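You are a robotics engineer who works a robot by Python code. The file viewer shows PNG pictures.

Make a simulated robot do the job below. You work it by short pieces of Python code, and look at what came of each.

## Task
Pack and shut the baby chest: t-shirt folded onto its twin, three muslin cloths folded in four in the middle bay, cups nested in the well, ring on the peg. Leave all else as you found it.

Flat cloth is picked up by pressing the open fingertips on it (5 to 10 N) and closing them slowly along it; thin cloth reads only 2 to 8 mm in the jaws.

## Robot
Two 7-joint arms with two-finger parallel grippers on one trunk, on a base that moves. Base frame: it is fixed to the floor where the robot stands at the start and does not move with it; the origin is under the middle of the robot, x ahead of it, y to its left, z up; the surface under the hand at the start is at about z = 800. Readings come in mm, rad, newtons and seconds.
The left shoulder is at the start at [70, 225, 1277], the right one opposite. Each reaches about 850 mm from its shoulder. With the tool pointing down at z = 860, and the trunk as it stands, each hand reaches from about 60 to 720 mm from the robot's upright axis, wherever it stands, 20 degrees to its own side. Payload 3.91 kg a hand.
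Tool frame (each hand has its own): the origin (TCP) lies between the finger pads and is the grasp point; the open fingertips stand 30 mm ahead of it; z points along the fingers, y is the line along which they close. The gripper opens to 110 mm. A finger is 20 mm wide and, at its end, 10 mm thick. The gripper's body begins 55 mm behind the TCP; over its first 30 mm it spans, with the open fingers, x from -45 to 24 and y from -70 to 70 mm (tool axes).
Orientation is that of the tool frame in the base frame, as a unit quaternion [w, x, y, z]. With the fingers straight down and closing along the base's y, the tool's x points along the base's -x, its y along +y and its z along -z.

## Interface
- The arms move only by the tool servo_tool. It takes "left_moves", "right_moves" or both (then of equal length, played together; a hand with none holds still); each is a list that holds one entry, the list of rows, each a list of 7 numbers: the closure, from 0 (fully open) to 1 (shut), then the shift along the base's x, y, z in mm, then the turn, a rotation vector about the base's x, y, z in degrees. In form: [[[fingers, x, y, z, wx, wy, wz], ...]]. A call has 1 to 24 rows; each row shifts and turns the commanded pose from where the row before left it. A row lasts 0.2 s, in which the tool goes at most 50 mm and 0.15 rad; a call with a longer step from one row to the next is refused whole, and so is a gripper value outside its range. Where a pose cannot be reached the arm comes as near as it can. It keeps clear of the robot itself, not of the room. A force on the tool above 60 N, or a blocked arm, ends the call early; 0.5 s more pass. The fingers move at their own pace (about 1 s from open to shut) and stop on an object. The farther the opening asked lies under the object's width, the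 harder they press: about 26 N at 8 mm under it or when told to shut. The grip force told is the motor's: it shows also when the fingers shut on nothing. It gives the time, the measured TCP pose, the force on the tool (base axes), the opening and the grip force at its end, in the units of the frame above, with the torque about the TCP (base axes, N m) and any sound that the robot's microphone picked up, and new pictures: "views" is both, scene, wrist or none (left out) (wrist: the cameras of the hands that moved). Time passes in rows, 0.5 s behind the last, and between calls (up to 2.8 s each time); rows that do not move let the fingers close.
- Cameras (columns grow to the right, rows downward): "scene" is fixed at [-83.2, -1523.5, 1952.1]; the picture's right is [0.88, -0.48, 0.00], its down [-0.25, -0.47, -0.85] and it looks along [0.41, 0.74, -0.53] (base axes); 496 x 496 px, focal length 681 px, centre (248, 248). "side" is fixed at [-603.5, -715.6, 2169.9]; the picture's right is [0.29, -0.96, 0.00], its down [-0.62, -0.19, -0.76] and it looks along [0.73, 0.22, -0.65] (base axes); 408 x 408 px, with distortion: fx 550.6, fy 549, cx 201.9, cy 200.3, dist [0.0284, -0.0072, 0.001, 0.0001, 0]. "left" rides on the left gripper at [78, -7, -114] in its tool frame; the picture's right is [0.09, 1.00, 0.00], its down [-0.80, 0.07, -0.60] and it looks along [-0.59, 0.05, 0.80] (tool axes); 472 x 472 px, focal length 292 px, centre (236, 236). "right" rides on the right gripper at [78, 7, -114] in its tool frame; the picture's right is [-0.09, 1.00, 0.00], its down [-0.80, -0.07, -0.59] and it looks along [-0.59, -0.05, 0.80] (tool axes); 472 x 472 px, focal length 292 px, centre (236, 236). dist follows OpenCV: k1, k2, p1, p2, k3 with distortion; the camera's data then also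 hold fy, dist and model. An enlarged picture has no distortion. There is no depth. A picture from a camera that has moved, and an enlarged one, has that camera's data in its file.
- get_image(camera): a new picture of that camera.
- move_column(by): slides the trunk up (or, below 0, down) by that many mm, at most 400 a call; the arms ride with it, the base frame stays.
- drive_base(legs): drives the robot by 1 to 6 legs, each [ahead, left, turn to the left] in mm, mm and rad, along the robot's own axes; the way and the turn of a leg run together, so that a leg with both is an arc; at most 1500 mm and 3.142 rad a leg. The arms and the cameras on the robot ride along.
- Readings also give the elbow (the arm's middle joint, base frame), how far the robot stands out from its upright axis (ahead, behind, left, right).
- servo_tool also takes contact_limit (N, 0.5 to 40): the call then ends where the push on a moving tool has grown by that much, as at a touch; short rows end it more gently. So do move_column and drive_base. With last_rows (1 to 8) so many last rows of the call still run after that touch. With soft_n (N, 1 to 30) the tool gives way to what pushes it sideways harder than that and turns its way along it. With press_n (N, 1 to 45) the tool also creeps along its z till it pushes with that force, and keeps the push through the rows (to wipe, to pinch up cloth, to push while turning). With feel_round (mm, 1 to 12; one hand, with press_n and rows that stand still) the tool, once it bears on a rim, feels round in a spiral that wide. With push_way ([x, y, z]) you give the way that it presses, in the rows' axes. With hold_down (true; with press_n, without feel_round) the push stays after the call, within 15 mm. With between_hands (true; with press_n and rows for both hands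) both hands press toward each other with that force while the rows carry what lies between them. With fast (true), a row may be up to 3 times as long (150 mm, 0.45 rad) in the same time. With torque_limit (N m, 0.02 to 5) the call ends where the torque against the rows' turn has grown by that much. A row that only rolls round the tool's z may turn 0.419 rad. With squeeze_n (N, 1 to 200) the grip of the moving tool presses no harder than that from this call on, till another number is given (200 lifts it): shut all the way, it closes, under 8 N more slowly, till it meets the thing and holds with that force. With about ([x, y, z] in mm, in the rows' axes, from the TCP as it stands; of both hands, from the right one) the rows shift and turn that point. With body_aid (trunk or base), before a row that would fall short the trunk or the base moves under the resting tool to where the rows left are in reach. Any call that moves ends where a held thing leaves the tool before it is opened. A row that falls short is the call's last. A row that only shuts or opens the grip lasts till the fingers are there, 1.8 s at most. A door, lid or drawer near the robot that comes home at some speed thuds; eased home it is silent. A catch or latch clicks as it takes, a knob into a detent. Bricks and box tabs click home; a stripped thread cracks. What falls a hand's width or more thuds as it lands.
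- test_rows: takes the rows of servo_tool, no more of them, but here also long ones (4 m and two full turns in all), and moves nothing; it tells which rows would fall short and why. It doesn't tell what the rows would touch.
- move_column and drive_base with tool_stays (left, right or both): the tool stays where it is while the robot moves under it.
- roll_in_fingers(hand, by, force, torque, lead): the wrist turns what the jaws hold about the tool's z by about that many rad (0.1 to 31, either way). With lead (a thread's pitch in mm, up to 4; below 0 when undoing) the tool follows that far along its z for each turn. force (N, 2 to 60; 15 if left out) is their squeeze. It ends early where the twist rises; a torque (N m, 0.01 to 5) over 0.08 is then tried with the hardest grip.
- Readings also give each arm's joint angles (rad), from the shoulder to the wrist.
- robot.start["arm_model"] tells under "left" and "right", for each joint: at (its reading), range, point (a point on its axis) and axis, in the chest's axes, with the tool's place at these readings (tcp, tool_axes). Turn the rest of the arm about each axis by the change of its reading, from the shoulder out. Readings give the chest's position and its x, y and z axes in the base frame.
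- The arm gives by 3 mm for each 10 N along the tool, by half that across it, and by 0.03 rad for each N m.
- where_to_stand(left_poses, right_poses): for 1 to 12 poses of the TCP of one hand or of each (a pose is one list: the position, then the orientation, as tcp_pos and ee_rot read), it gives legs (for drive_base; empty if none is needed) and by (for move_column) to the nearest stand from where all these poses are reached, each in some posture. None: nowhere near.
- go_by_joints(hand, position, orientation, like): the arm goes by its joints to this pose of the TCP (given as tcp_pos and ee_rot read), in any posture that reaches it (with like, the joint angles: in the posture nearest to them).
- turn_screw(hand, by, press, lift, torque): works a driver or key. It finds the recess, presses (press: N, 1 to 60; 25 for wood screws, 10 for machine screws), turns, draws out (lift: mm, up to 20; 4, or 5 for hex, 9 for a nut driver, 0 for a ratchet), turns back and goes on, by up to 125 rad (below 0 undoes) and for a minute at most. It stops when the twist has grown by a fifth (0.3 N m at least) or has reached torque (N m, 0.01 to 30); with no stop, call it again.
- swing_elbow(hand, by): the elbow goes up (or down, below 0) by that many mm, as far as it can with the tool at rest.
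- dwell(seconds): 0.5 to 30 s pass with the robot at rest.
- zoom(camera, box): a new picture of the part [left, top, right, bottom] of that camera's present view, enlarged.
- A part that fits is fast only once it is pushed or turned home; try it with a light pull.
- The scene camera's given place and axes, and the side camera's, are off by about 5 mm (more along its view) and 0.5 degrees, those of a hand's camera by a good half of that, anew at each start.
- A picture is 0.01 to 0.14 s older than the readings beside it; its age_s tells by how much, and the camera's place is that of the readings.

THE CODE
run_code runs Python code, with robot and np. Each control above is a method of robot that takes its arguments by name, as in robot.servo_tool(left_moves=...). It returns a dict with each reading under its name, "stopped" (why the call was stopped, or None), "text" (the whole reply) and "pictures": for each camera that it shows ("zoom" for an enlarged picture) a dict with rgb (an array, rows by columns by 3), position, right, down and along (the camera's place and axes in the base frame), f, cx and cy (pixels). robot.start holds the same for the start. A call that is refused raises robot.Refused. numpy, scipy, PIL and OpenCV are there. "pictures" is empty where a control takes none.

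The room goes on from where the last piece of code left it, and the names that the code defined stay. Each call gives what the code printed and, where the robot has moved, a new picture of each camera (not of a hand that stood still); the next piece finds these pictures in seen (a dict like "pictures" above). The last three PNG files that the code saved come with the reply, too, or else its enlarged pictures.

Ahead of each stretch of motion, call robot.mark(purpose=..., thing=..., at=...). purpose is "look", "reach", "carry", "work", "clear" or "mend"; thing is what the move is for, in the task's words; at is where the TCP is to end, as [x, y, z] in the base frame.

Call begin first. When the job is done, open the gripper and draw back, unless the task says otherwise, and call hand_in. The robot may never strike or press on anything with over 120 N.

Request:
begin()

```text
The code runs in /workdir/runs/start0.
time_s: 0.0
left_tcp_pos: [508.8, -62.0, 1241.7]
left_ee_rot: [0.0, 0.0, 1.0, 0.0]
left_contact_force: [0.0, 0.0, 0.0]
left_wrist_torque: [0.0, 0.0, 0.0]
left_grip_width: 109.9
left_grasp_force: 0.1
left_joint angles: [2.396, -0.216, -2.157, 1.075, -1.349, 1.059, 2.73]
left_elbow: [274.0, 144.0, 1482.0]
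right_tcp_pos: [288.1, -423.6, 1257.9]
right_ee_rot: [-0.001, 0.0, 1.0, 0.0]
right_contact_force: [0.0, 0.0, 0.0]
right_wrist_torque: [0.0, 0.0, 0.0]
right_grip_width: 109.9
right_grasp_force: 0.0
right_joint angles: [0.449, 2.487, -0.154, 2.101, -1.464, 0.911, 1.861]
right_elbow: [-15.0, -410.0, 1498.0]
trunk travel left (down, up): [-772.0, 168.0]
robot x, y, heading: [1.3, 4.7, -0.003]
stands out: [560.0, 260.0, 290.0, 490.0]
chest position: [3.8, -2.8, 1276.8]
chest axes: [[1.0, 0.0, -0.003], [0.0, 1.0, 0.0022], [0.003, -0.0022, 1.0]]
at 0 s; pictures: scene, right, left, side
```

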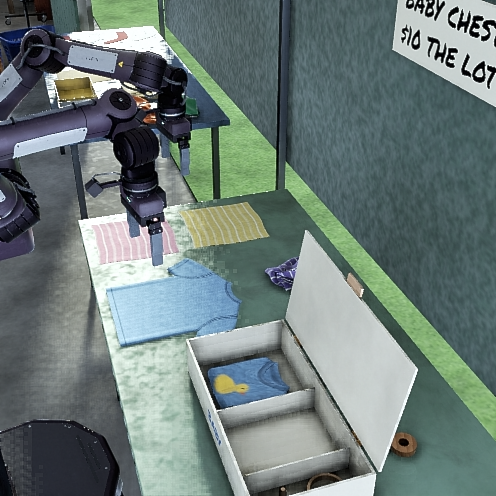

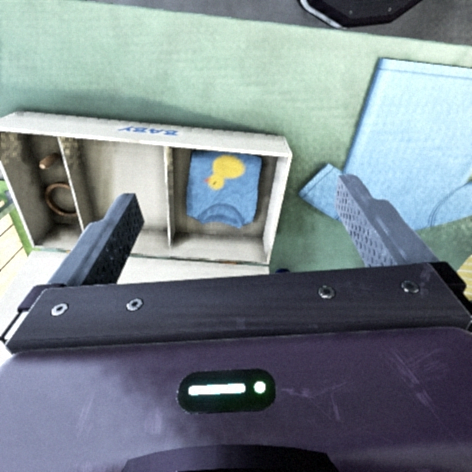

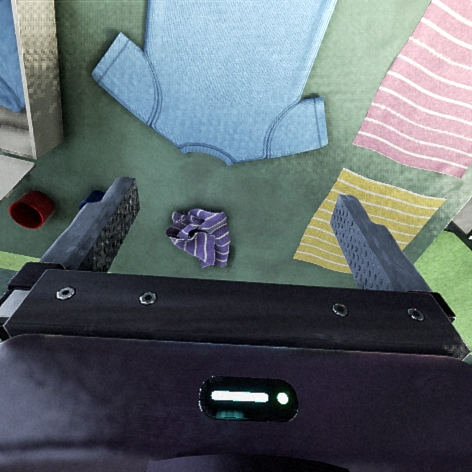

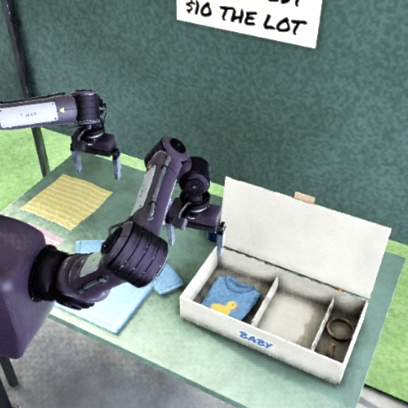

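```python
import numpy as np, json
from PIL import Image
print(robot.start.keys())
print(robot.start['text'] if 'text' in robot.start else '')
for k,v in robot.start['pictures'].items():
    print(k,{a:(b if a!='rgb' else b.shape) for a,b in v.items()})
print(robot.start['arm_model'])
def save(p,name):
    Image.fromarray(np.asarray(p['rgb']).astype(np.uint8)).save(name)
r=robot.zoom(camera='scene',box=[70,170,330,430]); Z1=r['pictures']['zoom']; save(Z1,'z1.png')
print({a:(b if a!='rgb' else b.shape) for a,b in Z1.items()})
r=robot.zoom(camera='scene',box=[170,226,440,496]); Z2=r['pictures']['zoom']; save(Z2,'z2.png')
r=robot.zoom(camera='side',box=[170,165,408,403]); Z3=r['pictures']['zoom']; save(Z3,'z3.png')
```

```text
dict_keys(['stopped', 'text', 'time_s', 'left_tcp_pos', 'left_ee_rot', 'left_contact_force', 'left_wrist_torque', 'left_grip_width', 'left_grasp_force', 'left_joint angles', 'left_elbow', 'right_tcp_pos', 'right_ee_rot', 'right_contact_force', 'right_wrist_torque', 'right_grip_width', 'right_grasp_force', 'right_joint angles', 'right_elbow', 'trunk travel left (down, up)', 'robot x, y, heading', 'stands out', 'chest position', 'chest axes', 'pictures', 'arm_model'])
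time_s: 0.0
left_tcp_pos: [508.8, -62.0, 1241.7]
left_ee_rot: [0.0, 0.0, 1.0, 0.0]
left_contact_force: [0.0, 0.0, 0.0]
left_wrist_torque: [0.0, 0.0, 0.0]
left_grip_width: 109.9
left_grasp_force: 0.1
left_joint angles: [2.396, -0.216, -2.157, 1.075, -1.349, 1.059, 2.73]
left_elbow: [274.0, 144.0, 1482.0]
right_tcp_pos: [288.1, -423.6, 1257.9]
right_ee_rot: [-0.001, 0.0, 1.0, 0.0]
right_contact_force: [0.0, 0.0, 0.0]
right_wrist_torque: [0.0, 0.0, 0.0]
right_grip_width: 109.9
right_grasp_force: 0.0
right_joint angles: [0.449, 2.487, -0.154, 2.101, -1.464, 0.911, 1.861]
right_elbow: [-15.0, -410.0, 1498.0]
trunk travel left (down, up): [-772.0, 168.0]
robot x, y, heading: [1.3, 4.7, -0.003]
stands out: [560.0, 260.0, 290.0, 490.0]
chest position: [3.8, -2.8, 1276.8]
chest axes: [[1.0, 0.0, -0.003], [0.0, 1.0, 0.0022], [0.003, -0.0022, 1.0]]
scene {'position': array([  -83.2, -1523.5,  1952.1]), 'right': array([ 0.8782, -0.4782,  0.    ]), 'down': array([-0.254 , -0.4664, -0.8473]), 'along': array([ 0.4052,  0.7441, -0.5311]), 'f': 681.4, 'cx': 248.0, 'cy': 248.0, 'age_s': 0.022, 'rgb': (496, 496, 3)}
right {'position': array([ 210. , -416.9, 1371.8]), 'right': array([8.650e-02, 9.962e-01, 8.000e-04]), 'down': array([ 0.8018, -0.0701,  0.5935]), 'along': array([ 0.5913, -0.0507, -0.8049]), 'f': 292.2, 'cx': 236.0, 'cy': 236.0, 'age_s': 0.024, 'rgb': (472, 472, 3)}
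left {'position': array([ 430.9,  -68.7, 1355.5]), 'right': array([-8.94e-02,  9.96e-01,  4.00e-04]), 'down': array([0.7997, 0.0715, 0.5962]), 'along': array([ 0.5938,  0.0537, -0.8029]), 'f': 292.2, 'cx': 236.0, 'cy': 236.0, 'age_s': 0.046, 'rgb': (472, 472, 3)}
side {'position': array([-603.5, -715.6, 2169.9]), 'right': array([ 0.2945, -0.9556,  0.    ]), 'down': array([-0.6184, -0.1906, -0.7624]), 'along': array([ 0.7286,  0.2245, -0.6471]), 'f': 550.6, 'cx': 201.9, 'cy': 200.3, 'fy': 549.0, 'dist': array([ 0.0284, -0.0072,  0.001 ,  0.0001,  0.    ]), 'model': 'radial', 'age_s': 0.034, 'rgb': (408, 408, 3)}
{'left': {'at': [2.39704, -0.21729, -2.1574, 1.07477, -1.34914, 1.05854, 2.73022], 'range': [[-1.15192, 2.96706], [-0.40143, 2.56563], [-2.56563, 2.56563], [0.03491, 2.51327], [-1.46608, 1.46608], [-2.00713, 2.00713], [-3.00197, 3.00197]], 'point': [[66.2, 157.8, 0.1], [66.2, 227.8, -0.1], [125.6, 208.5, 64.7], [269.8, 147.3, 206.0], [440.1, -81.9, 194.7], [500.3, -55.9, 158.3], [500.6, -56.1, 103.3]], 'axis': [[0.0, -1.0, 0.0022], [-0.7374, 0.0015, 0.6754], [-0.6595, 0.214, -0.7205], [0.6947, 0.5395, -0.4757], [-0.4435, -0.1993, -0.8738], [-0.3997, 0.9166, -0.0062], [-0.0066, 0.0039, 1.0]], 'slides': [False, False, False, False, False, False, False], 'tcp': [501.5, -56.6, -31.7], 'tool_axes': [[-1.0, 0.0001, -0.0066], [0.0001, 1.0, -0.0039], [0.0066, -0.0039, -1.0]]}, 'right': {'at': [0.4482, 2.48727, -0.15359, 2.10155, -1.46416, 0.91089, 1.8607], 'range': [[-1.15192, 2.96706], [-0.40143, 2.56563], [-2.56563, 2.56563], [0.03491, 2.51327], [-1.46608, 1.46608], [-2.00713, 2.00713], [-3.00197, 3.00197]], 'point': [[66.2, -152.2, 0.7], [66.2, -222.2, 0.9], [35.1, -276.9, 65.3], [-19.0, -406.8, 222.4], [263.0, -360.5, 220.5], [280.1, -417.5, 174.7], [280.2, -417.7, 119.7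]], 'axis': [[0.0, -1.0, 0.0022], [-0.9, -0.0009, -0.436], [-0.3459, -0.6071, 0.7154], [-0.1246, 0.7854, 0.6063], [0.1724, -0.5846, 0.7928], [0.9583, 0.2857, 0.0023], [0.0035, -0.0036, -1.0]], 'slides': [False, False, False, False, False, False, False], 'tcp': [280.7, -418.2, -15.3], 'tool_axes': [[-1.0, 0.0001, -0.0035], [0.0002, 1.0, -0.0036], [0.0035, -0.0036, -1.0]]}}
{'position': array([  -83.2, -1523.5,  1952.1]), 'right': array([ 0.8782, -0.4782,  0.    ]), 'down': array([-0.254 , -0.4664, -0.8473]), 'along': array([ 0.4052,  0.7441, -0.5311]), 'f': 1299.9, 'cx': 339.6, 'cy': 148.8, 'age_s': 0.022, 'rgb': (496, 496, 3)}
at 0 s; pictures: z1.png, z2.png, z3.png
```

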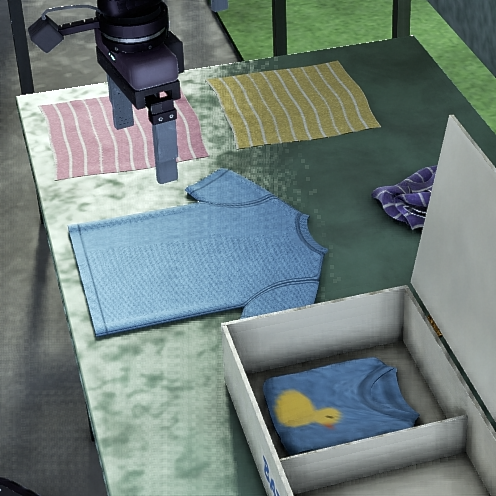

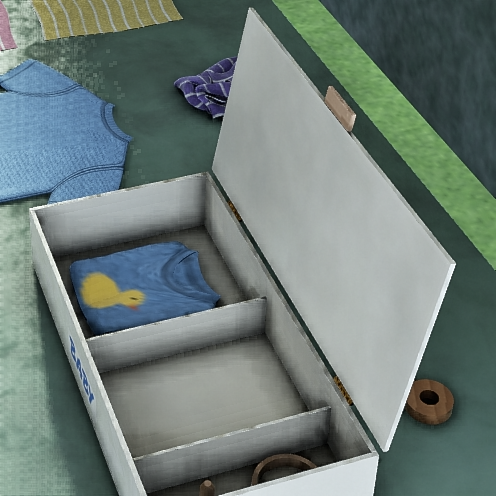

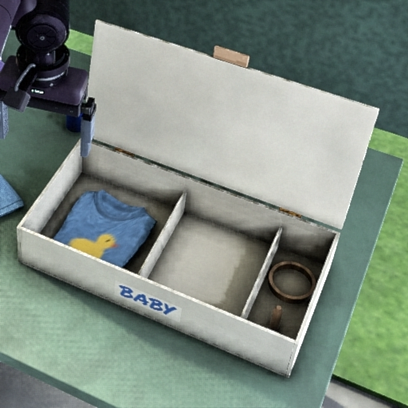

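```python
r=robot.zoom(camera='left',box=[0,130,236,366]); Z4=r['pictures']['zoom']; save(Z4,'z4.png')
r=robot.zoom(camera='right',box=[0,60,300,360]); Z5=r['pictures']['zoom']; save(Z5,'z5.png')
r=robot.zoom(camera='left',box=[80,0,340,260]); Z6=r['pictures']['zoom']; save(Z6,'z6.png')
S0=robot.start['pictures']
def ray(p,u,v):
    x=(u-p['cx'])/p['f']; y=(v-p['cy'])/p.get('fy',p['f'])
    if 'dist' in p and p['dist'] is not None and np.any(p['dist']):
        import cv2
        K=np.array([[p['f'],0,p['cx']],[0,p.get('fy',p['f']),p['cy']],[0,0,1]])
        x,y=cv2.undistortPoints(np.array([[[u,v]]],float),K,np.array(p['dist']))[0,0]
    d=np.array(p['right'])*x+np.array(p['down'])*y+np.array(p['along'])
    return np.array(p['position'],float),d/np.linalg.norm(d)
def onz(p,u,v,z=800):
    o,d=ray(p,u,v); return o+d*(z-o[2])/d[2]
def proj(p,X):
    X=np.array(X,float)-p['position']
    a=X@p['along']; 
    return np.array([p['cx']+p['f']*(X@p['right'])/a, p['cy']+p.get('fy',p['f'])*(X@p['down'])/a])
def tri(*obs):
    A=np.zeros((3,3));b=np.zeros(3);rs=[]
    for p,u,v in obs:
        o,d=ray(p,u,v);M=np.eye(3)-np.outer(d,d);A+=M;b+=M@o;rs.append((o,M))
    X=np.linalg.solve(A,b)
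    return X,[round(float(np.linalg.norm(M@(X-o))),1) for o,M in rs]
np.set_printoptions(precision=1,suppress=True)
L=S0['left'];R=S0['right'];SC=S0['scene'];SD=S0['side']
print('yellow far corner',tri((L,446,199),(Z1,339,61)))
print('yellow corner near-right',tri((L,343,168),(Z1,239,148)))
print('yellow corner far-right',tri((L,293,257),(Z1,381,126)))
print('pink corner',tri((L,353,143),(Z1,208,156)))
print('sleeve L',tri((L,324,96),(Z1,185,192)),tri((L,328,143),(Z1,223,168)))
print('hem',tri((R,379,58),(Z1,95,336)))
print('chest corner',tri((R,292,153),(Z2,30,209),(Z3,17,228)))
print('chest corner2',tri((R,283,137),(Z2,30,209),(Z3,17,228)))
print('back L corner',tri((Z2,208,173),(Z3,82,139)))
print('back R corner',tri((Z2,378,455),(Z3,339,232)))
print('lid L corner',tri((Z2,250,9),(Z3,95,20)))
print('lid R corner',tri((Z2,455,264),(Z3,379,108)))
```

```text
yellow far corner (array([776.5, 304.3, 865.3]), [118.2, 118.2])
yellow corner near-right (array([648.3, 166.5, 804.8]), [1.8, 1.8])
yellow corner far-right (array([889.7, 114.6, 804.9]), [0.3, 0.3])
pink corner (array([596.3, 171.4, 802.5]), [3.7, 3.7])
sleeve L (array([522.2,  95.4, 799.1]), [2.7, 2.7]) (array([600.7, 122.9, 804.9]), [2.8, 2.8])
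hem (array([ 275.7, -185.8,  812.2]), [4.1, 4.1])
chest corner (array([ 393.5, -338.6,  893.5]), [3.1, 2.7, 5.1])
chest corner2 (array([ 376.2, -351.4,  907.4]), [12.1, 11.8, 5.7])
back L corner (array([ 632.4, -388.2,  896. ]), [4.4, 4.4])
back R corner (array([ 547.4, -873. ,  892.4]), [3.2, 3.2])
lid L corner (array([ 684.5, -392.8, 1143.1]), [3.0, 3.0])
lid R corner (array([ 598.3, -884. , 1143. ]), [3.4, 3.4])
at 0 s; pictures: z4.png, z5.png, z6.png
```

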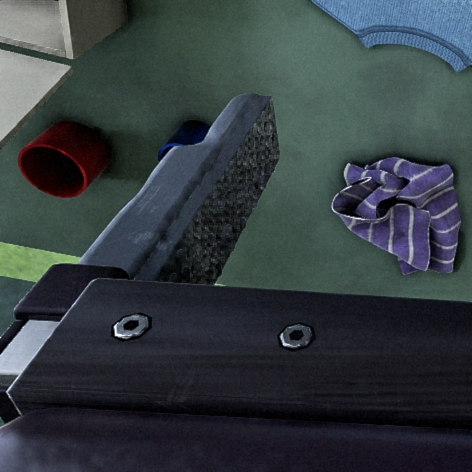

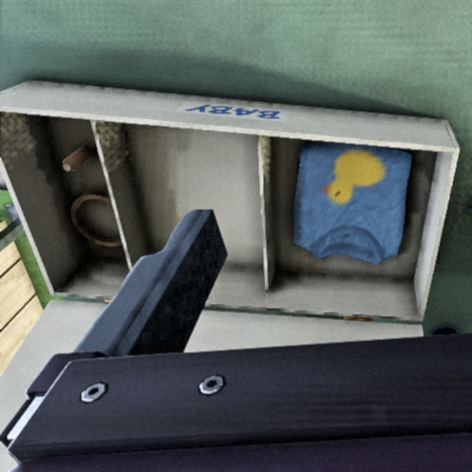

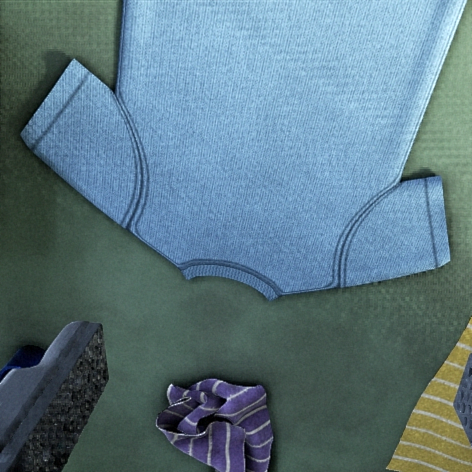

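```python
import cv2
from PIL import ImageDraw
def rect(p,x0,x1,y0,y1,z=801,s=1.0,grid=50,name=None):
    # top-down: up = +x, left = +y
    H=int((x1-x0)*s);W=int((y1-y0)*s)
    xs=x1-(np.arange(H)+.5)/s; ys=y1-(np.arange(W)+.5)/s
    X,Y=np.meshgrid(xs,ys,indexing='ij')
    P=np.stack([X,Y,np.full_like(X,z)],-1)-p['position']
    a=P@p['along']; x=(P@p['right'])/a; y=(P@p['down'])/a
    if 'dist' in p and p['dist'] is not None and np.any(p['dist']):
        k1,k2,p1,p2,k3=p['dist'];r2=x*x+y*y;f=1+k1*r2+k2*r2*r2+k3*r2**3
        x,y=x*f+2*p1*x*y+p2*(r2+2*x*x),y*f+p1*(r2+2*y*y)+2*p2*x*y
    u=p['cx']+p['f']*x; v=p['cy']+p.get('fy',p['f'])*y
    u[a<=0]=-10
    im=cv2.remap(np.asarray(p['rgb']).astype(np.uint8),(u-0.5).astype(np.float32),(v-0.5).astype(np.float32),cv2.INTER_CUBIC)
    I=Image.fromarray(im).convert('RGBA');O=Image.new('RGBA',I.size,(0,0,0,0));d=ImageDraw.Draw(O)
    if grid:
        for gx in np.arange(np.ceil(x0/grid)*grid,x1+1,grid):
            r=(x1-gx)*s;d.line([(0,r),(W,r)],fill=(255,255,0,70));d.text((2,r-11),str(int(gx)),fill=(255,255,0,255))
        for gy in np.arange(np.ceil(y0/grid)*grid,y1+1,grid):
            c=(y1-gy)*s;d.line([(c,0),(c,H)],fill=(255,255,0,70));d.text((c+2,2),str(int(gy)),fill=(255,255,0,255))
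    I=Image.alpha_composite(I,O).convert('RGB')
    if name:I.save(name)
    return I
rect(Z1,200,1000,-400,500,name='m1.png')
rect(L,200,1100,-550,500,name='m2.png')
rect(R,150,800,-1000,100,name='m3.png')
```

```text
at 0 s; pictures: m1.png, m2.png, m3.png
```

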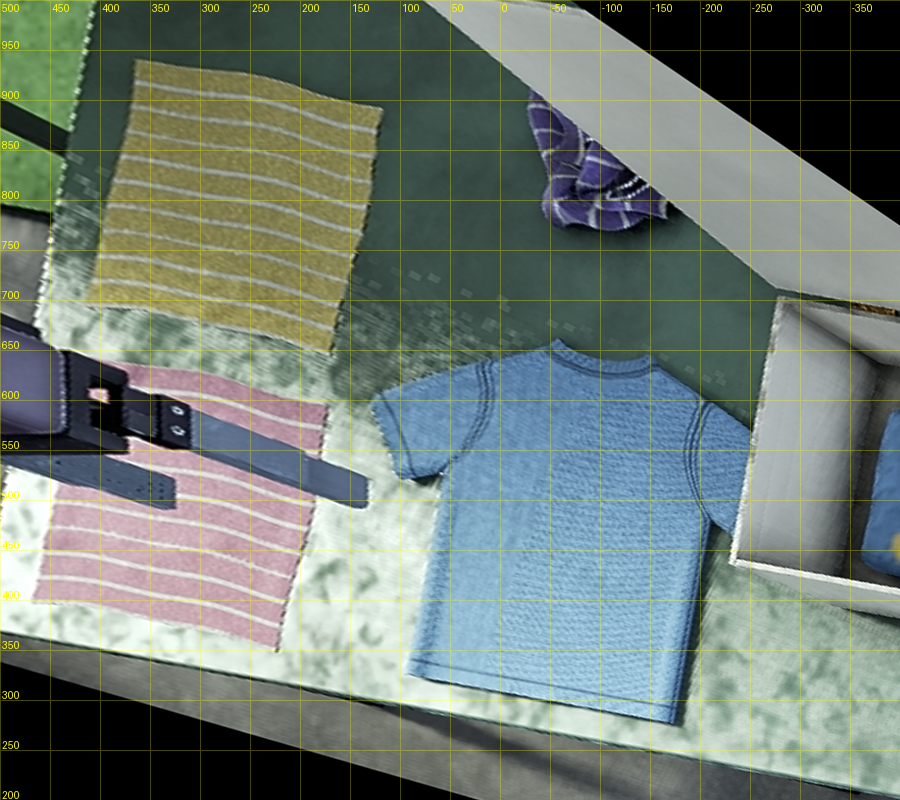

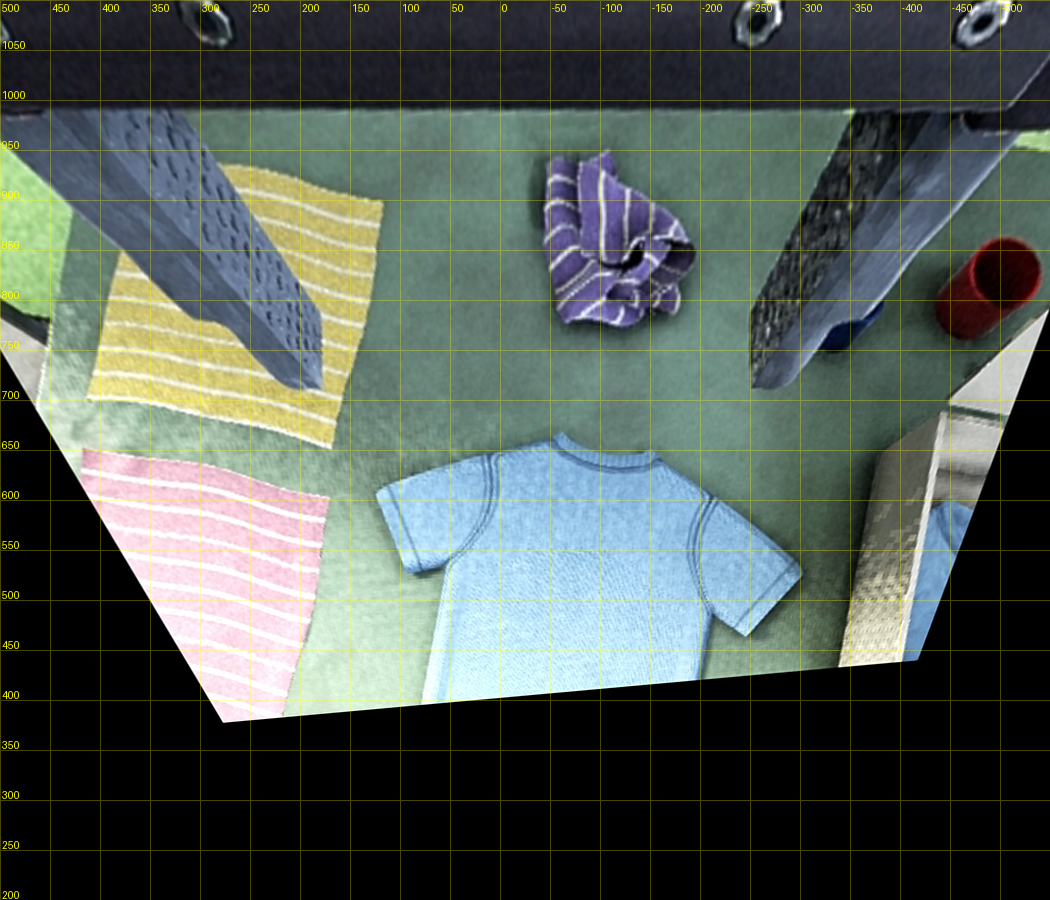

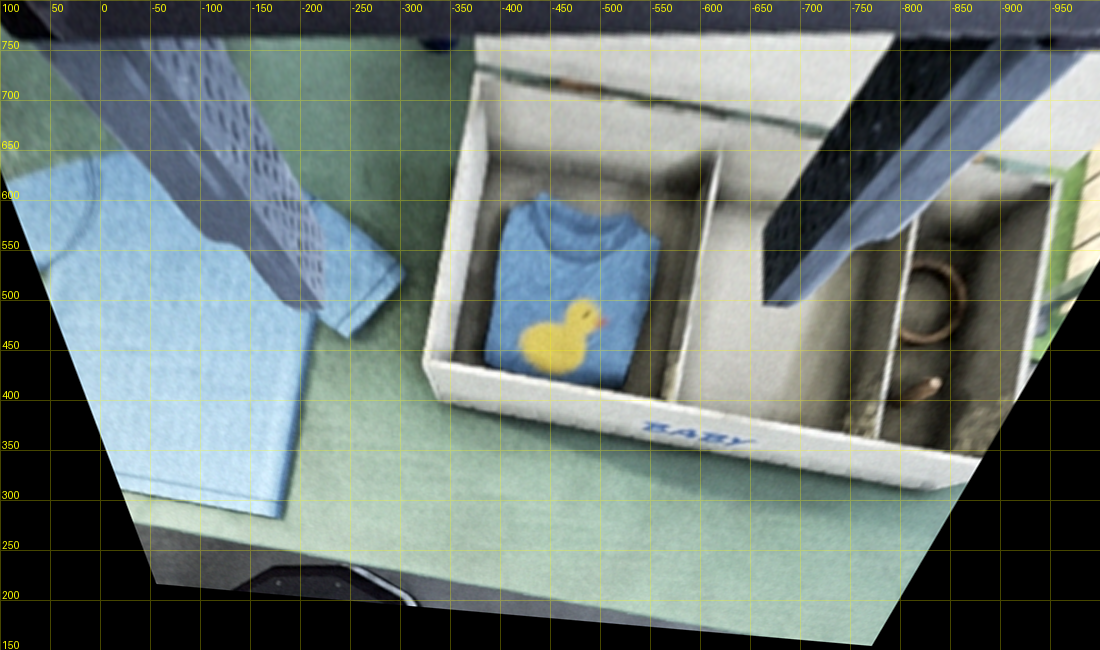

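```python
r=robot.zoom(camera='scene',box=[0,150,346,496]); Z7=r['pictures']['zoom']; save(Z7,'z1.png')
r=robot.zoom(camera='side',box=[0,160,248,408]); Z8=r['pictures']['zoom']; save(Z8,'z2.png')
r=robot.zoom(camera='scene',box=[0,20,250,270]); Z9=r['pictures']['zoom']; save(Z9,'z3.png')
```

```text
at 0 s; pictures: z1.png, z2.png, z3.png
```

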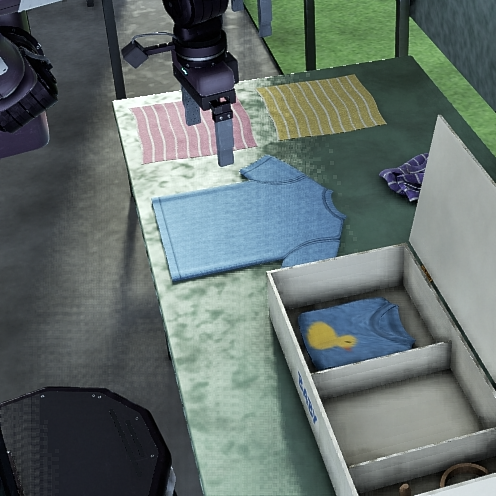

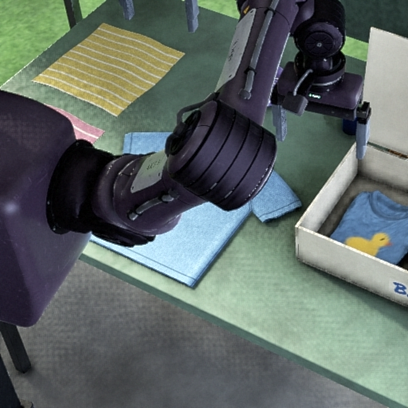

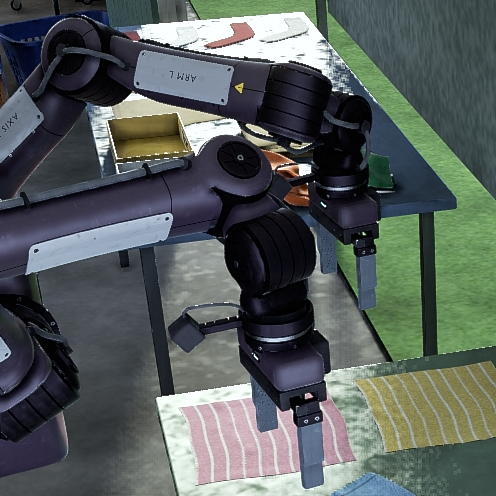

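```python
r=robot.zoom(camera='scene',box=[80,150,200,270]); Za=r['pictures']['zoom']; save(Za,'z4.png')
r=robot.zoom(camera='left',box=[158,195,240,277]); Zb=r['pictures']['zoom']; save(Zb,'z5.png')
r=robot.zoom(camera='right',box=[260,0,380,120]); Zc=r['pictures']['zoom']; save(Zc,'z6.png')
```

```text
at 0 s; pictures: z4.png, z5.png, z6.png
```

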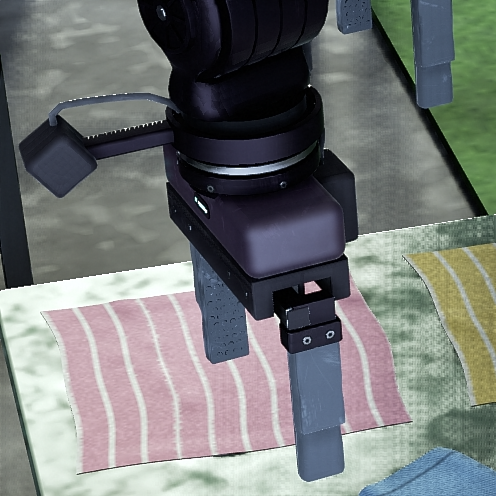

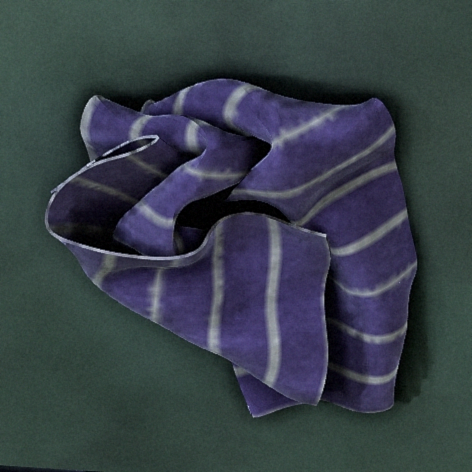

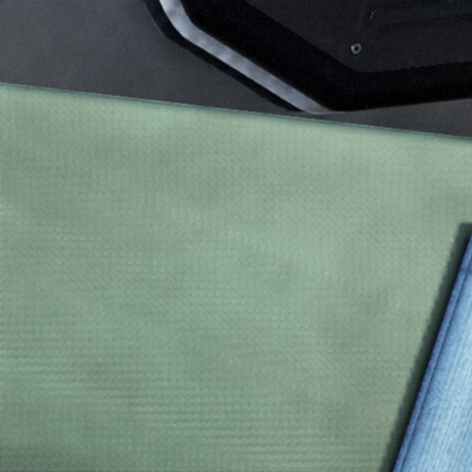

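```python
from scipy.spatial.transform import Rotation as Rot, Slerp
from scipy.optimize import least_squares
from scipy.interpolate import PchipInterpolator, CubicSpline
TH=np.radians(-9.9)
RT=Rot.from_euler('z',TH).as_matrix()
def W(a,b,z): return RT@np.array([a,b,z],float)
def T(X): return RT.T@np.array(X,float)
def rectT(p,a0,a1,b0,b1,z=801,s=1.0,grid=50,name=None):
    q=dict(p)
    for k in ('position','right','down','along'): q[k]=T(p[k])
    return rect(q,a0,a1,b0,b1,z,s,grid,name)
def onT(p,u,v,z=801): return T(onz(p,u,v,z))
def triT(*o):
    X,e=tri(*o); return T(X),e
print('table corners',onT(Z7,113,100,800),onT(Z7,412,57,800),onT(SD,405,256,800),onT(Z3,327,403,800))
print('front edge',onT(Z7,205,492,800),onT(Z8,80,257,800),onT(Z8,390,405,800))
print('leg foot',onT(Z8,20,367,0),onT(Z7,170,362,0), triT((Z8,20,367),(Z7,170,362)))
for n,o in dict(FL=((R,292,153),(Z2,30,209),(Z3,17,228)),BL=((Z2,208,173),(Z3,82,139)),BR=((Z2,378,455),(Z3,339,232)),
  LL=((Z2,250,9),(Z3,95,20)),LR=((Z2,455,264),(Z3,379,108)),div1b=((Z2,266,297),(Z3,185,193),(Z5,267,290)),div2b=((Z2,329,408),(Z3,279,228)),
  peg=((Z2,207,483),(Z3,279,309),(Z5,66,167)),tab=((Z2,341,97),(Z3,232,50)),duckeye=((Z2,133,298),(Z3,108,238),(Z5,337,194)),
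  twinBL=((Z2,182,242),(Z3,86,193),(Z5,398,255)),twinBR=((Z2,220,298),(Z3,156,222),(Z5,295,240))).items(): print(n,triT(*o))
AM=robot.start['arm_model']
def fk(hand,q,cp=None,ca=None):
    m=AM[hand];Rm=np.eye(3);t=np.zeros(3);pts=[]
    for i in range(7):
        p=np.array(m['point'][i]);ax=np.array(m['axis'][i]);ax=ax/np.linalg.norm(ax)
        pts.append(Rm@p+t)
        Ri=Rot.from_rotvec(ax*(q[i]-m['at'][i])).as_matrix()
        t=Rm@(p-Ri@p)+t;Rm=Rm@Ri
    tcp=Rm@np.array(m['tcp'])+t;Rt=Rm@np.array(m['tool_axes']).T
    cp=np.array(ST['chest position']) if cp is None else cp
    ca=np.array(ST['chest axes']).T if ca is None else ca
    return ca@tcp+cp,ca@Rt,np.array(pts)@ca.T+cp
ST=dict(robot.start)
for h in('left','right'):
    x,Rr,pts=fk(h,ST[h+'_joint angles']);print(x,ST[h+'_tcp_pos']);print(pts)
    x,Rr,pts=fk(h,np.zeros(7));print('zero',x,Rr,pts)
rectT(L,280,700,-260,260,s=2,grid=25,name='m1.png')
rectT(Z1,280,700,-260,260,s=2,grid=25,name='m2.png')
rectT(Z5,400,750,-800,-220,z=818,s=1.8,grid=25,name='m3.png')
```

```text
table corners [280.1 582.5 800. ] [1035.4  562.6  800. ] [1019.3 -828.4  800. ] [ 420.4 -833.1  800. ]
front edge [ 268.3 -590.5  800. ] [261.7  93.6 800. ] [ 253.8 -544.8  800. ]
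leg foot [329.5 529.8   0. ] [322.4 507.6  -0. ] (array([329.4, 534.8, -18.3]), [7.8, 7.8])
FL (array([ 445.9, -265.9,  893.5]), [3.1, 2.7, 5.1])
BL (array([ 689.7, -273.7,  896. ]), [4.4, 4.4])
BR (array([ 689.4, -765.9,  892.4]), [3.2, 3.2])
LL (array([ 741.9, -269.3, 1143.1]), [3.0, 3.0])
LR (array([ 741.4, -768. , 1143. ]), [3.4, 3.4])
div1b (array([ 685.2, -486.8,  861.4]), [5.0, 7.9, 3.0])
div2b (array([ 683.4, -666.7,  857.4]), [4.7, 4.7])
peg (array([ 521.9, -715.4,  855.1]), [3.1, 6.8, 5.2])
tab (array([ 741.8, -520. , 1170.7]), [4.6, 4.6])
duckeye (array([ 545.7, -396.3,  826.3]), [1.5, 2.9, 3.5])
twinBL (array([ 643.1, -305. ,  811.4]), [4.8, 8.4, 3.8])
twinBR (array([ 630. , -451.8,  829. ]), [19.4, 14.6, 5.9])
[ 505.2  -59.2 1243.3] [508.8, -62.0, 1241.7]
[[  70.   155.  1277. ]
 [  70.   225.  1277. ]
 [ 129.7  205.7 1341.5]
 [ 274.5  144.4 1482.2]
 [ 444.9  -84.7 1469.9]
 [ 504.9  -58.6 1433.3]
 [ 504.9  -58.8 1378.3]]
zero [ 69.9 224.9 427. ] [[-1.  0.  0.]
 [ 0.  1. -0.]
 [-0. -0. -1.]] [[  70.   155.  1277. ]
 [  70.   225.  1277.1]
 [  69.9  225.  1187.1]
 [  89.8  225.   977.1]
 [  69.9  225.   692. ]
 [  69.8  225.   617. ]
 [  69.9  224.9  562. ]]
[ 284.6 -421.1 1259.9] [288.1, -423.6, 1257.9]
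[[  70.  -155.  1277. ]
 [  70.  -225.  1277. ]
 [  39.1 -279.9 1341.3]
 [ -14.7 -410.2 1498.2]
 [ 267.3 -364.  1495.9]
 [ 284.3 -420.9 1449.9]
 [ 284.3 -420.9 1394.9]]
zero [  70.  -224.8  426.8] [[-1.  0.  0.]
 [ 0.  1.  0.]
 [-0.  0. -1.]] [[  70.  -155.  1277. ]
 [  70.  -225.  1277. ]
 [  70.1 -224.9 1187. ]
 [  90.  -224.9  977. ]
 [  69.9 -224.9  691.9]
 [  70.  -224.9  616.8]
 [  70.  -224.8  561.8]]
at 0 s; pictures: m1.png, m2.png, m3.png
```

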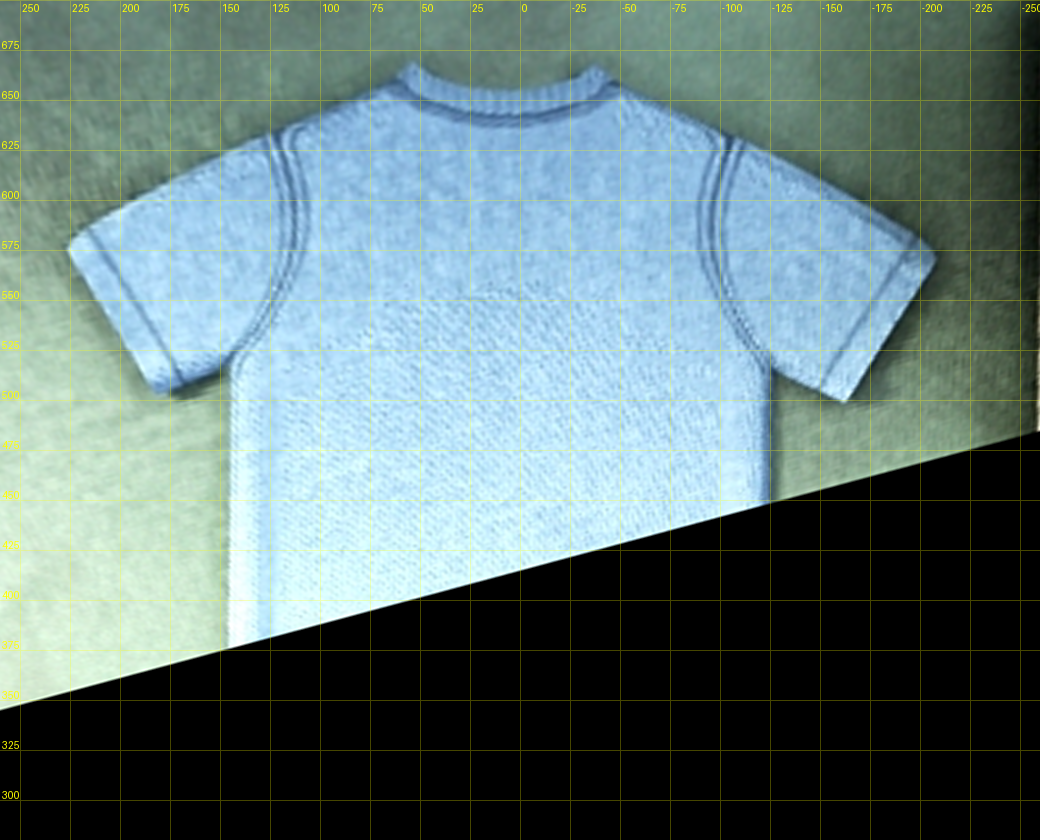

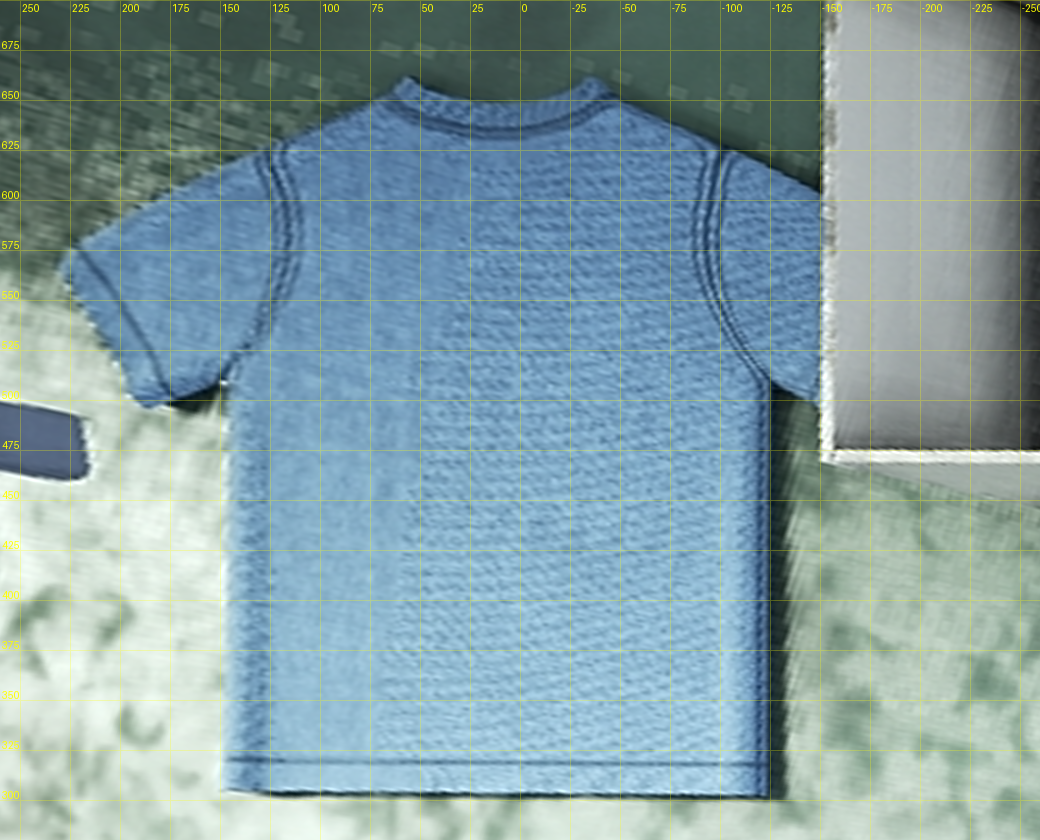

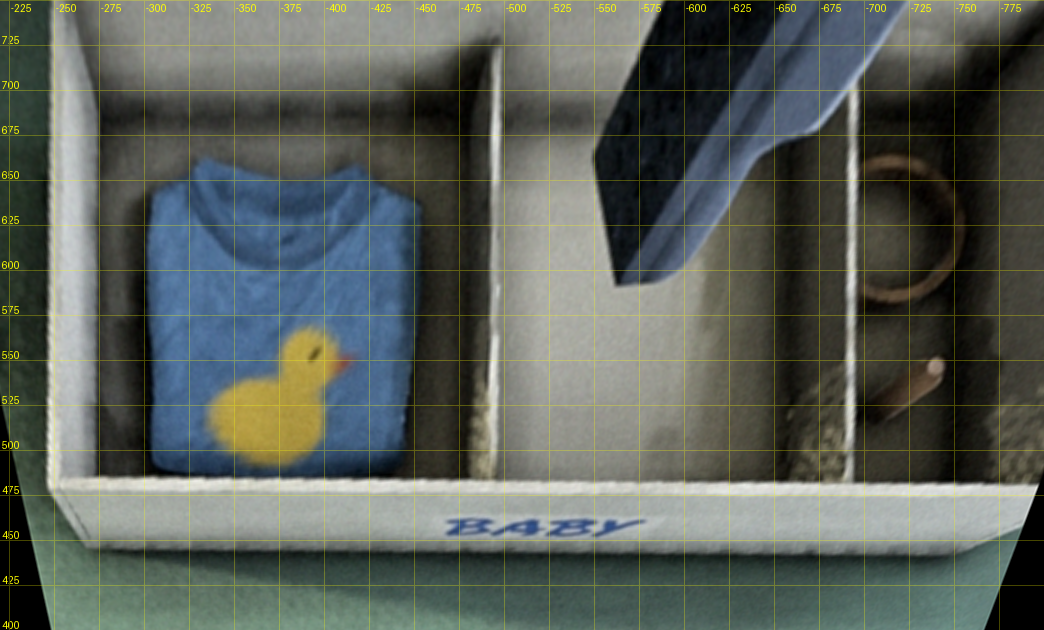

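```python
R0=np.diag([-1.,1,-1])
def q2R(q): return Rot.from_quat([q[1],q[2],q[3],q[0]]).as_matrix()
def R2q(Rm):
    x,y,z,w=Rot.from_matrix(Rm).as_quat(); return [w,x,y,z]
def ori(yaw=0,lean=0,ldir=0):
    """table frame: yaw of closing line (0: along b, camera on the robot's side); the hand leans by lean deg toward direction ldir (0=+a, 90=+b)"""
    d=np.radians(ldir);ax=np.array([-np.sin(d),np.cos(d),0])
    return RT@Rot.from_rotvec(ax*np.radians(lean)).as_matrix()@Rot.from_euler('z',yaw,degrees=True).as_matrix()@R0
def clo(w): return float(np.clip(1-w/110,0,1))
CL={'left':0.,'right':0.}
def cur(h): return np.array(ST[h+'_tcp_pos'],float),q2R(ST[h+'_ee_rot'])
def tip(h):
    p,Rm=cur(h);return T(p+30*Rm[:,2])
def upd(r):
    for k,v in r.items():
        if k not in('pictures',): ST[k]=v
    return r
def show(r,hs=('left','right')):
    print('t',r.get('time_s'),'stopped',r.get('stopped'))
    for h in hs:
        print(h,'tip',tip(h),'F',np.array(r[h+'_contact_force']),'w',r[h+'_grip_width'],'gf',r[h+'_grasp_force'],'q',[round(x,2) for x in r[h+'_joint angles']],'elb',T(r[h+'_elbow']))
    ex=[l for l in r['text'].split('\n') if not any(l.startswith(k) for k in('time_s','left_','right_','chest','stands','trunk','robot x'))]
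    print(ex)
def samples(h,wps,n,ease=True,ts=None,start=None):
    """wps: list of (tip position in table frame, R, closure)"""
    p0,Ra=cur(h) if start is None else start[:2]
    P=[p0+30*Ra[:,2]]+[W(*w[0]) for w in wps];Rs=[Ra]+[w[1] for w in wps];C=[CL[h] if start is None else start[2]]+[w[2] for w in wps]
    if ts is None:
        d=[max(np.linalg.norm(P[i+1]-P[i]),Rot.from_matrix(Rs[i+1]@Rs[i].T).magnitude()*300,1) for i in range(len(wps))]
        t=np.r_[0,np.cumsum(d)];t/=t[-1]
    else: t=np.r_[0,ts]
    s=np.arange(1,n+1)/n
    if ease:
        v=np.minimum(1,np.minimum(np.arange(n)+1,n-np.arange(n))/2.5);s=np.cumsum(v)/v.sum()
    s=np.clip(s,0,1)
    Pp=PchipInterpolator(t,np.array(P))(s);Rr=Slerp(t,Rot.from_matrix(np.array(Rs)))(s).as_matrix();Cc=np.interp(s,t,C)
    return [(Pp[i]-30*Rr[i][:,2],Rr[i],float(Cc[i])) for i in range(n)]
def torows(h,sm,start=None):
    p,Rm=cur(h) if start is None else start[:2];rows=[]
    for x,Rr,c in sm:
        rows.append([c,*map(float,x-p),*map(float,np.degrees(Rot.from_matrix(Rr@Rm.T).as_rotvec()))]);p,Rm=x,Rr
    return rows
def okrows(rows,vmax,wmax):
    a=np.array(rows);return np.linalg.norm(a[:,1:4],axis=1).max()<=vmax and np.linalg.norm(a[:,4:7],axis=1).max()<=wmax
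def plan(left=None,right=None,vmax=45,wmax=8.4,ts=None,nmin=2,ease=True):
    for n in range(nmin,140):
        out={h:torows(h,samples(h,w,n,ease,ts)) for h,w in(('left',left),('right',right)) if w}
        if all(okrows(r,vmax,wmax) for r in out.values()): return out
    raise Exception('too long')
def test(pl):
    n=len(next(iter(pl.values())))
    if n>24:
        k=int(np.ceil(n/24));p2={}
        for h,rows in pl.items():
            o=[]
            for i in range(0,n,k):
                c=rows[i:i+k];Rm=Rot.identity()
                for x in c:Rm=Rot.from_rotvec(np.radians(x[4:7]))*Rm
                o.append([c[-1][0],*map(float,np.sum(np.array(c)[:,1:4],0)),*map(float,np.degrees(Rm.as_rotvec()))])
            p2[h]=o
        pl=p2
    r=robot.test_rows(**{h+'_moves':[v] for h,v in pl.items()});print(n,'rows:',r['text']);return r
def run(pl,quiet=False,**kw):
    n=len(next(iter(pl.values())));k=int(np.ceil(n/24));m=int(np.ceil(n/k))
    for i in range(0,n,m):
        r=upd(robot.servo_tool(**{h+'_moves':[v[i:i+m]] for h,v in pl.items()},**kw))
        for h,v in pl.items():CL[h]=v[i:i+m][-1][0]
        if r['stopped']:break
    if not quiet:show(r,list(pl))
    return r
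def pose(p,Rm): return [*map(float,W(*p)-30*Rm[:,2]),*map(float,R2q(Rm))]
lp=[pose((325,-105,800),ori()),pose((325,-25,815),ori(0,35,90)),pose((553,181,800),ori()),pose((553,-17,815),ori(0,35,-90))]
rp=[pose((553,-163,800),ori()),pose((553,35,815),ori(0,35,90)),pose((325,125,800),ori()),pose((325,45,815),ori(0,35,-90)),pose((500,-375,830),ori(90)),pose((660,9,810),ori(90,35,0))]
print(robot.where_to_stand(left_poses=lp,right_poses=rp)['text'])
pl=plan(left=[((325,-105,830),ori(),clo(34))],right=[((553,-163,830),ori(),clo(40))]);test(pl)
print(triT((Z9,68,455),(Z8,30,325)))
for h in('left','right'):
    m=AM[h];Rm=np.eye(3);axs=[]
    for i in range(7):
        ax=np.array(m['axis'][i]);axs.append(Rm@ax);Rm=Rm@Rot.from_rotvec(ax/np.linalg.norm(ax)*(-m['at'][i])).as_matrix()
    print(h,np.array(axs).tolist().__repr__()[:0],np.round(axs,1))
```

```text
legs: None
by: None
13 rows: left hand would fall short: row 6, 7, 8, 9 (row 6: joint 5, 7 at its end (1 is at the shoulder); short by 11.0 mm and 0.0 rad; another posture of the arm reaches the last pose; with body_aid the robot looks for a place from which the rows are in reach)
right hand would fall short: row 12, 13 (row 12: joint 1, 2 at its end (1 is at the shoulder); short by 31.0 mm and 0.017 rad; another posture of the arm reaches the last pose; with body_aid the robot looks for a place from which the rows are in reach)
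(array([  83.1,  -14. , 1014.3]), [68.6, 68.6])
left  [[ 0. -1.  0.]
 [ 1.  0.  0.]
 [-0.  0.  1.]
 [-0. -1.  0.]
 [ 1. -0.  0.]
 [-0. -1.  0.]
 [-0.  0.  1.]]
right  [[ 0. -1.  0.]
 [-1.  0. -0.]
 [ 0. -0. -1.]
 [-0. -1.  0.]
 [-1.  0. -0.]
 [-0. -1.  0.]
 [ 0. -0. -1.]]
at 0 s; pictures: scene, side
```

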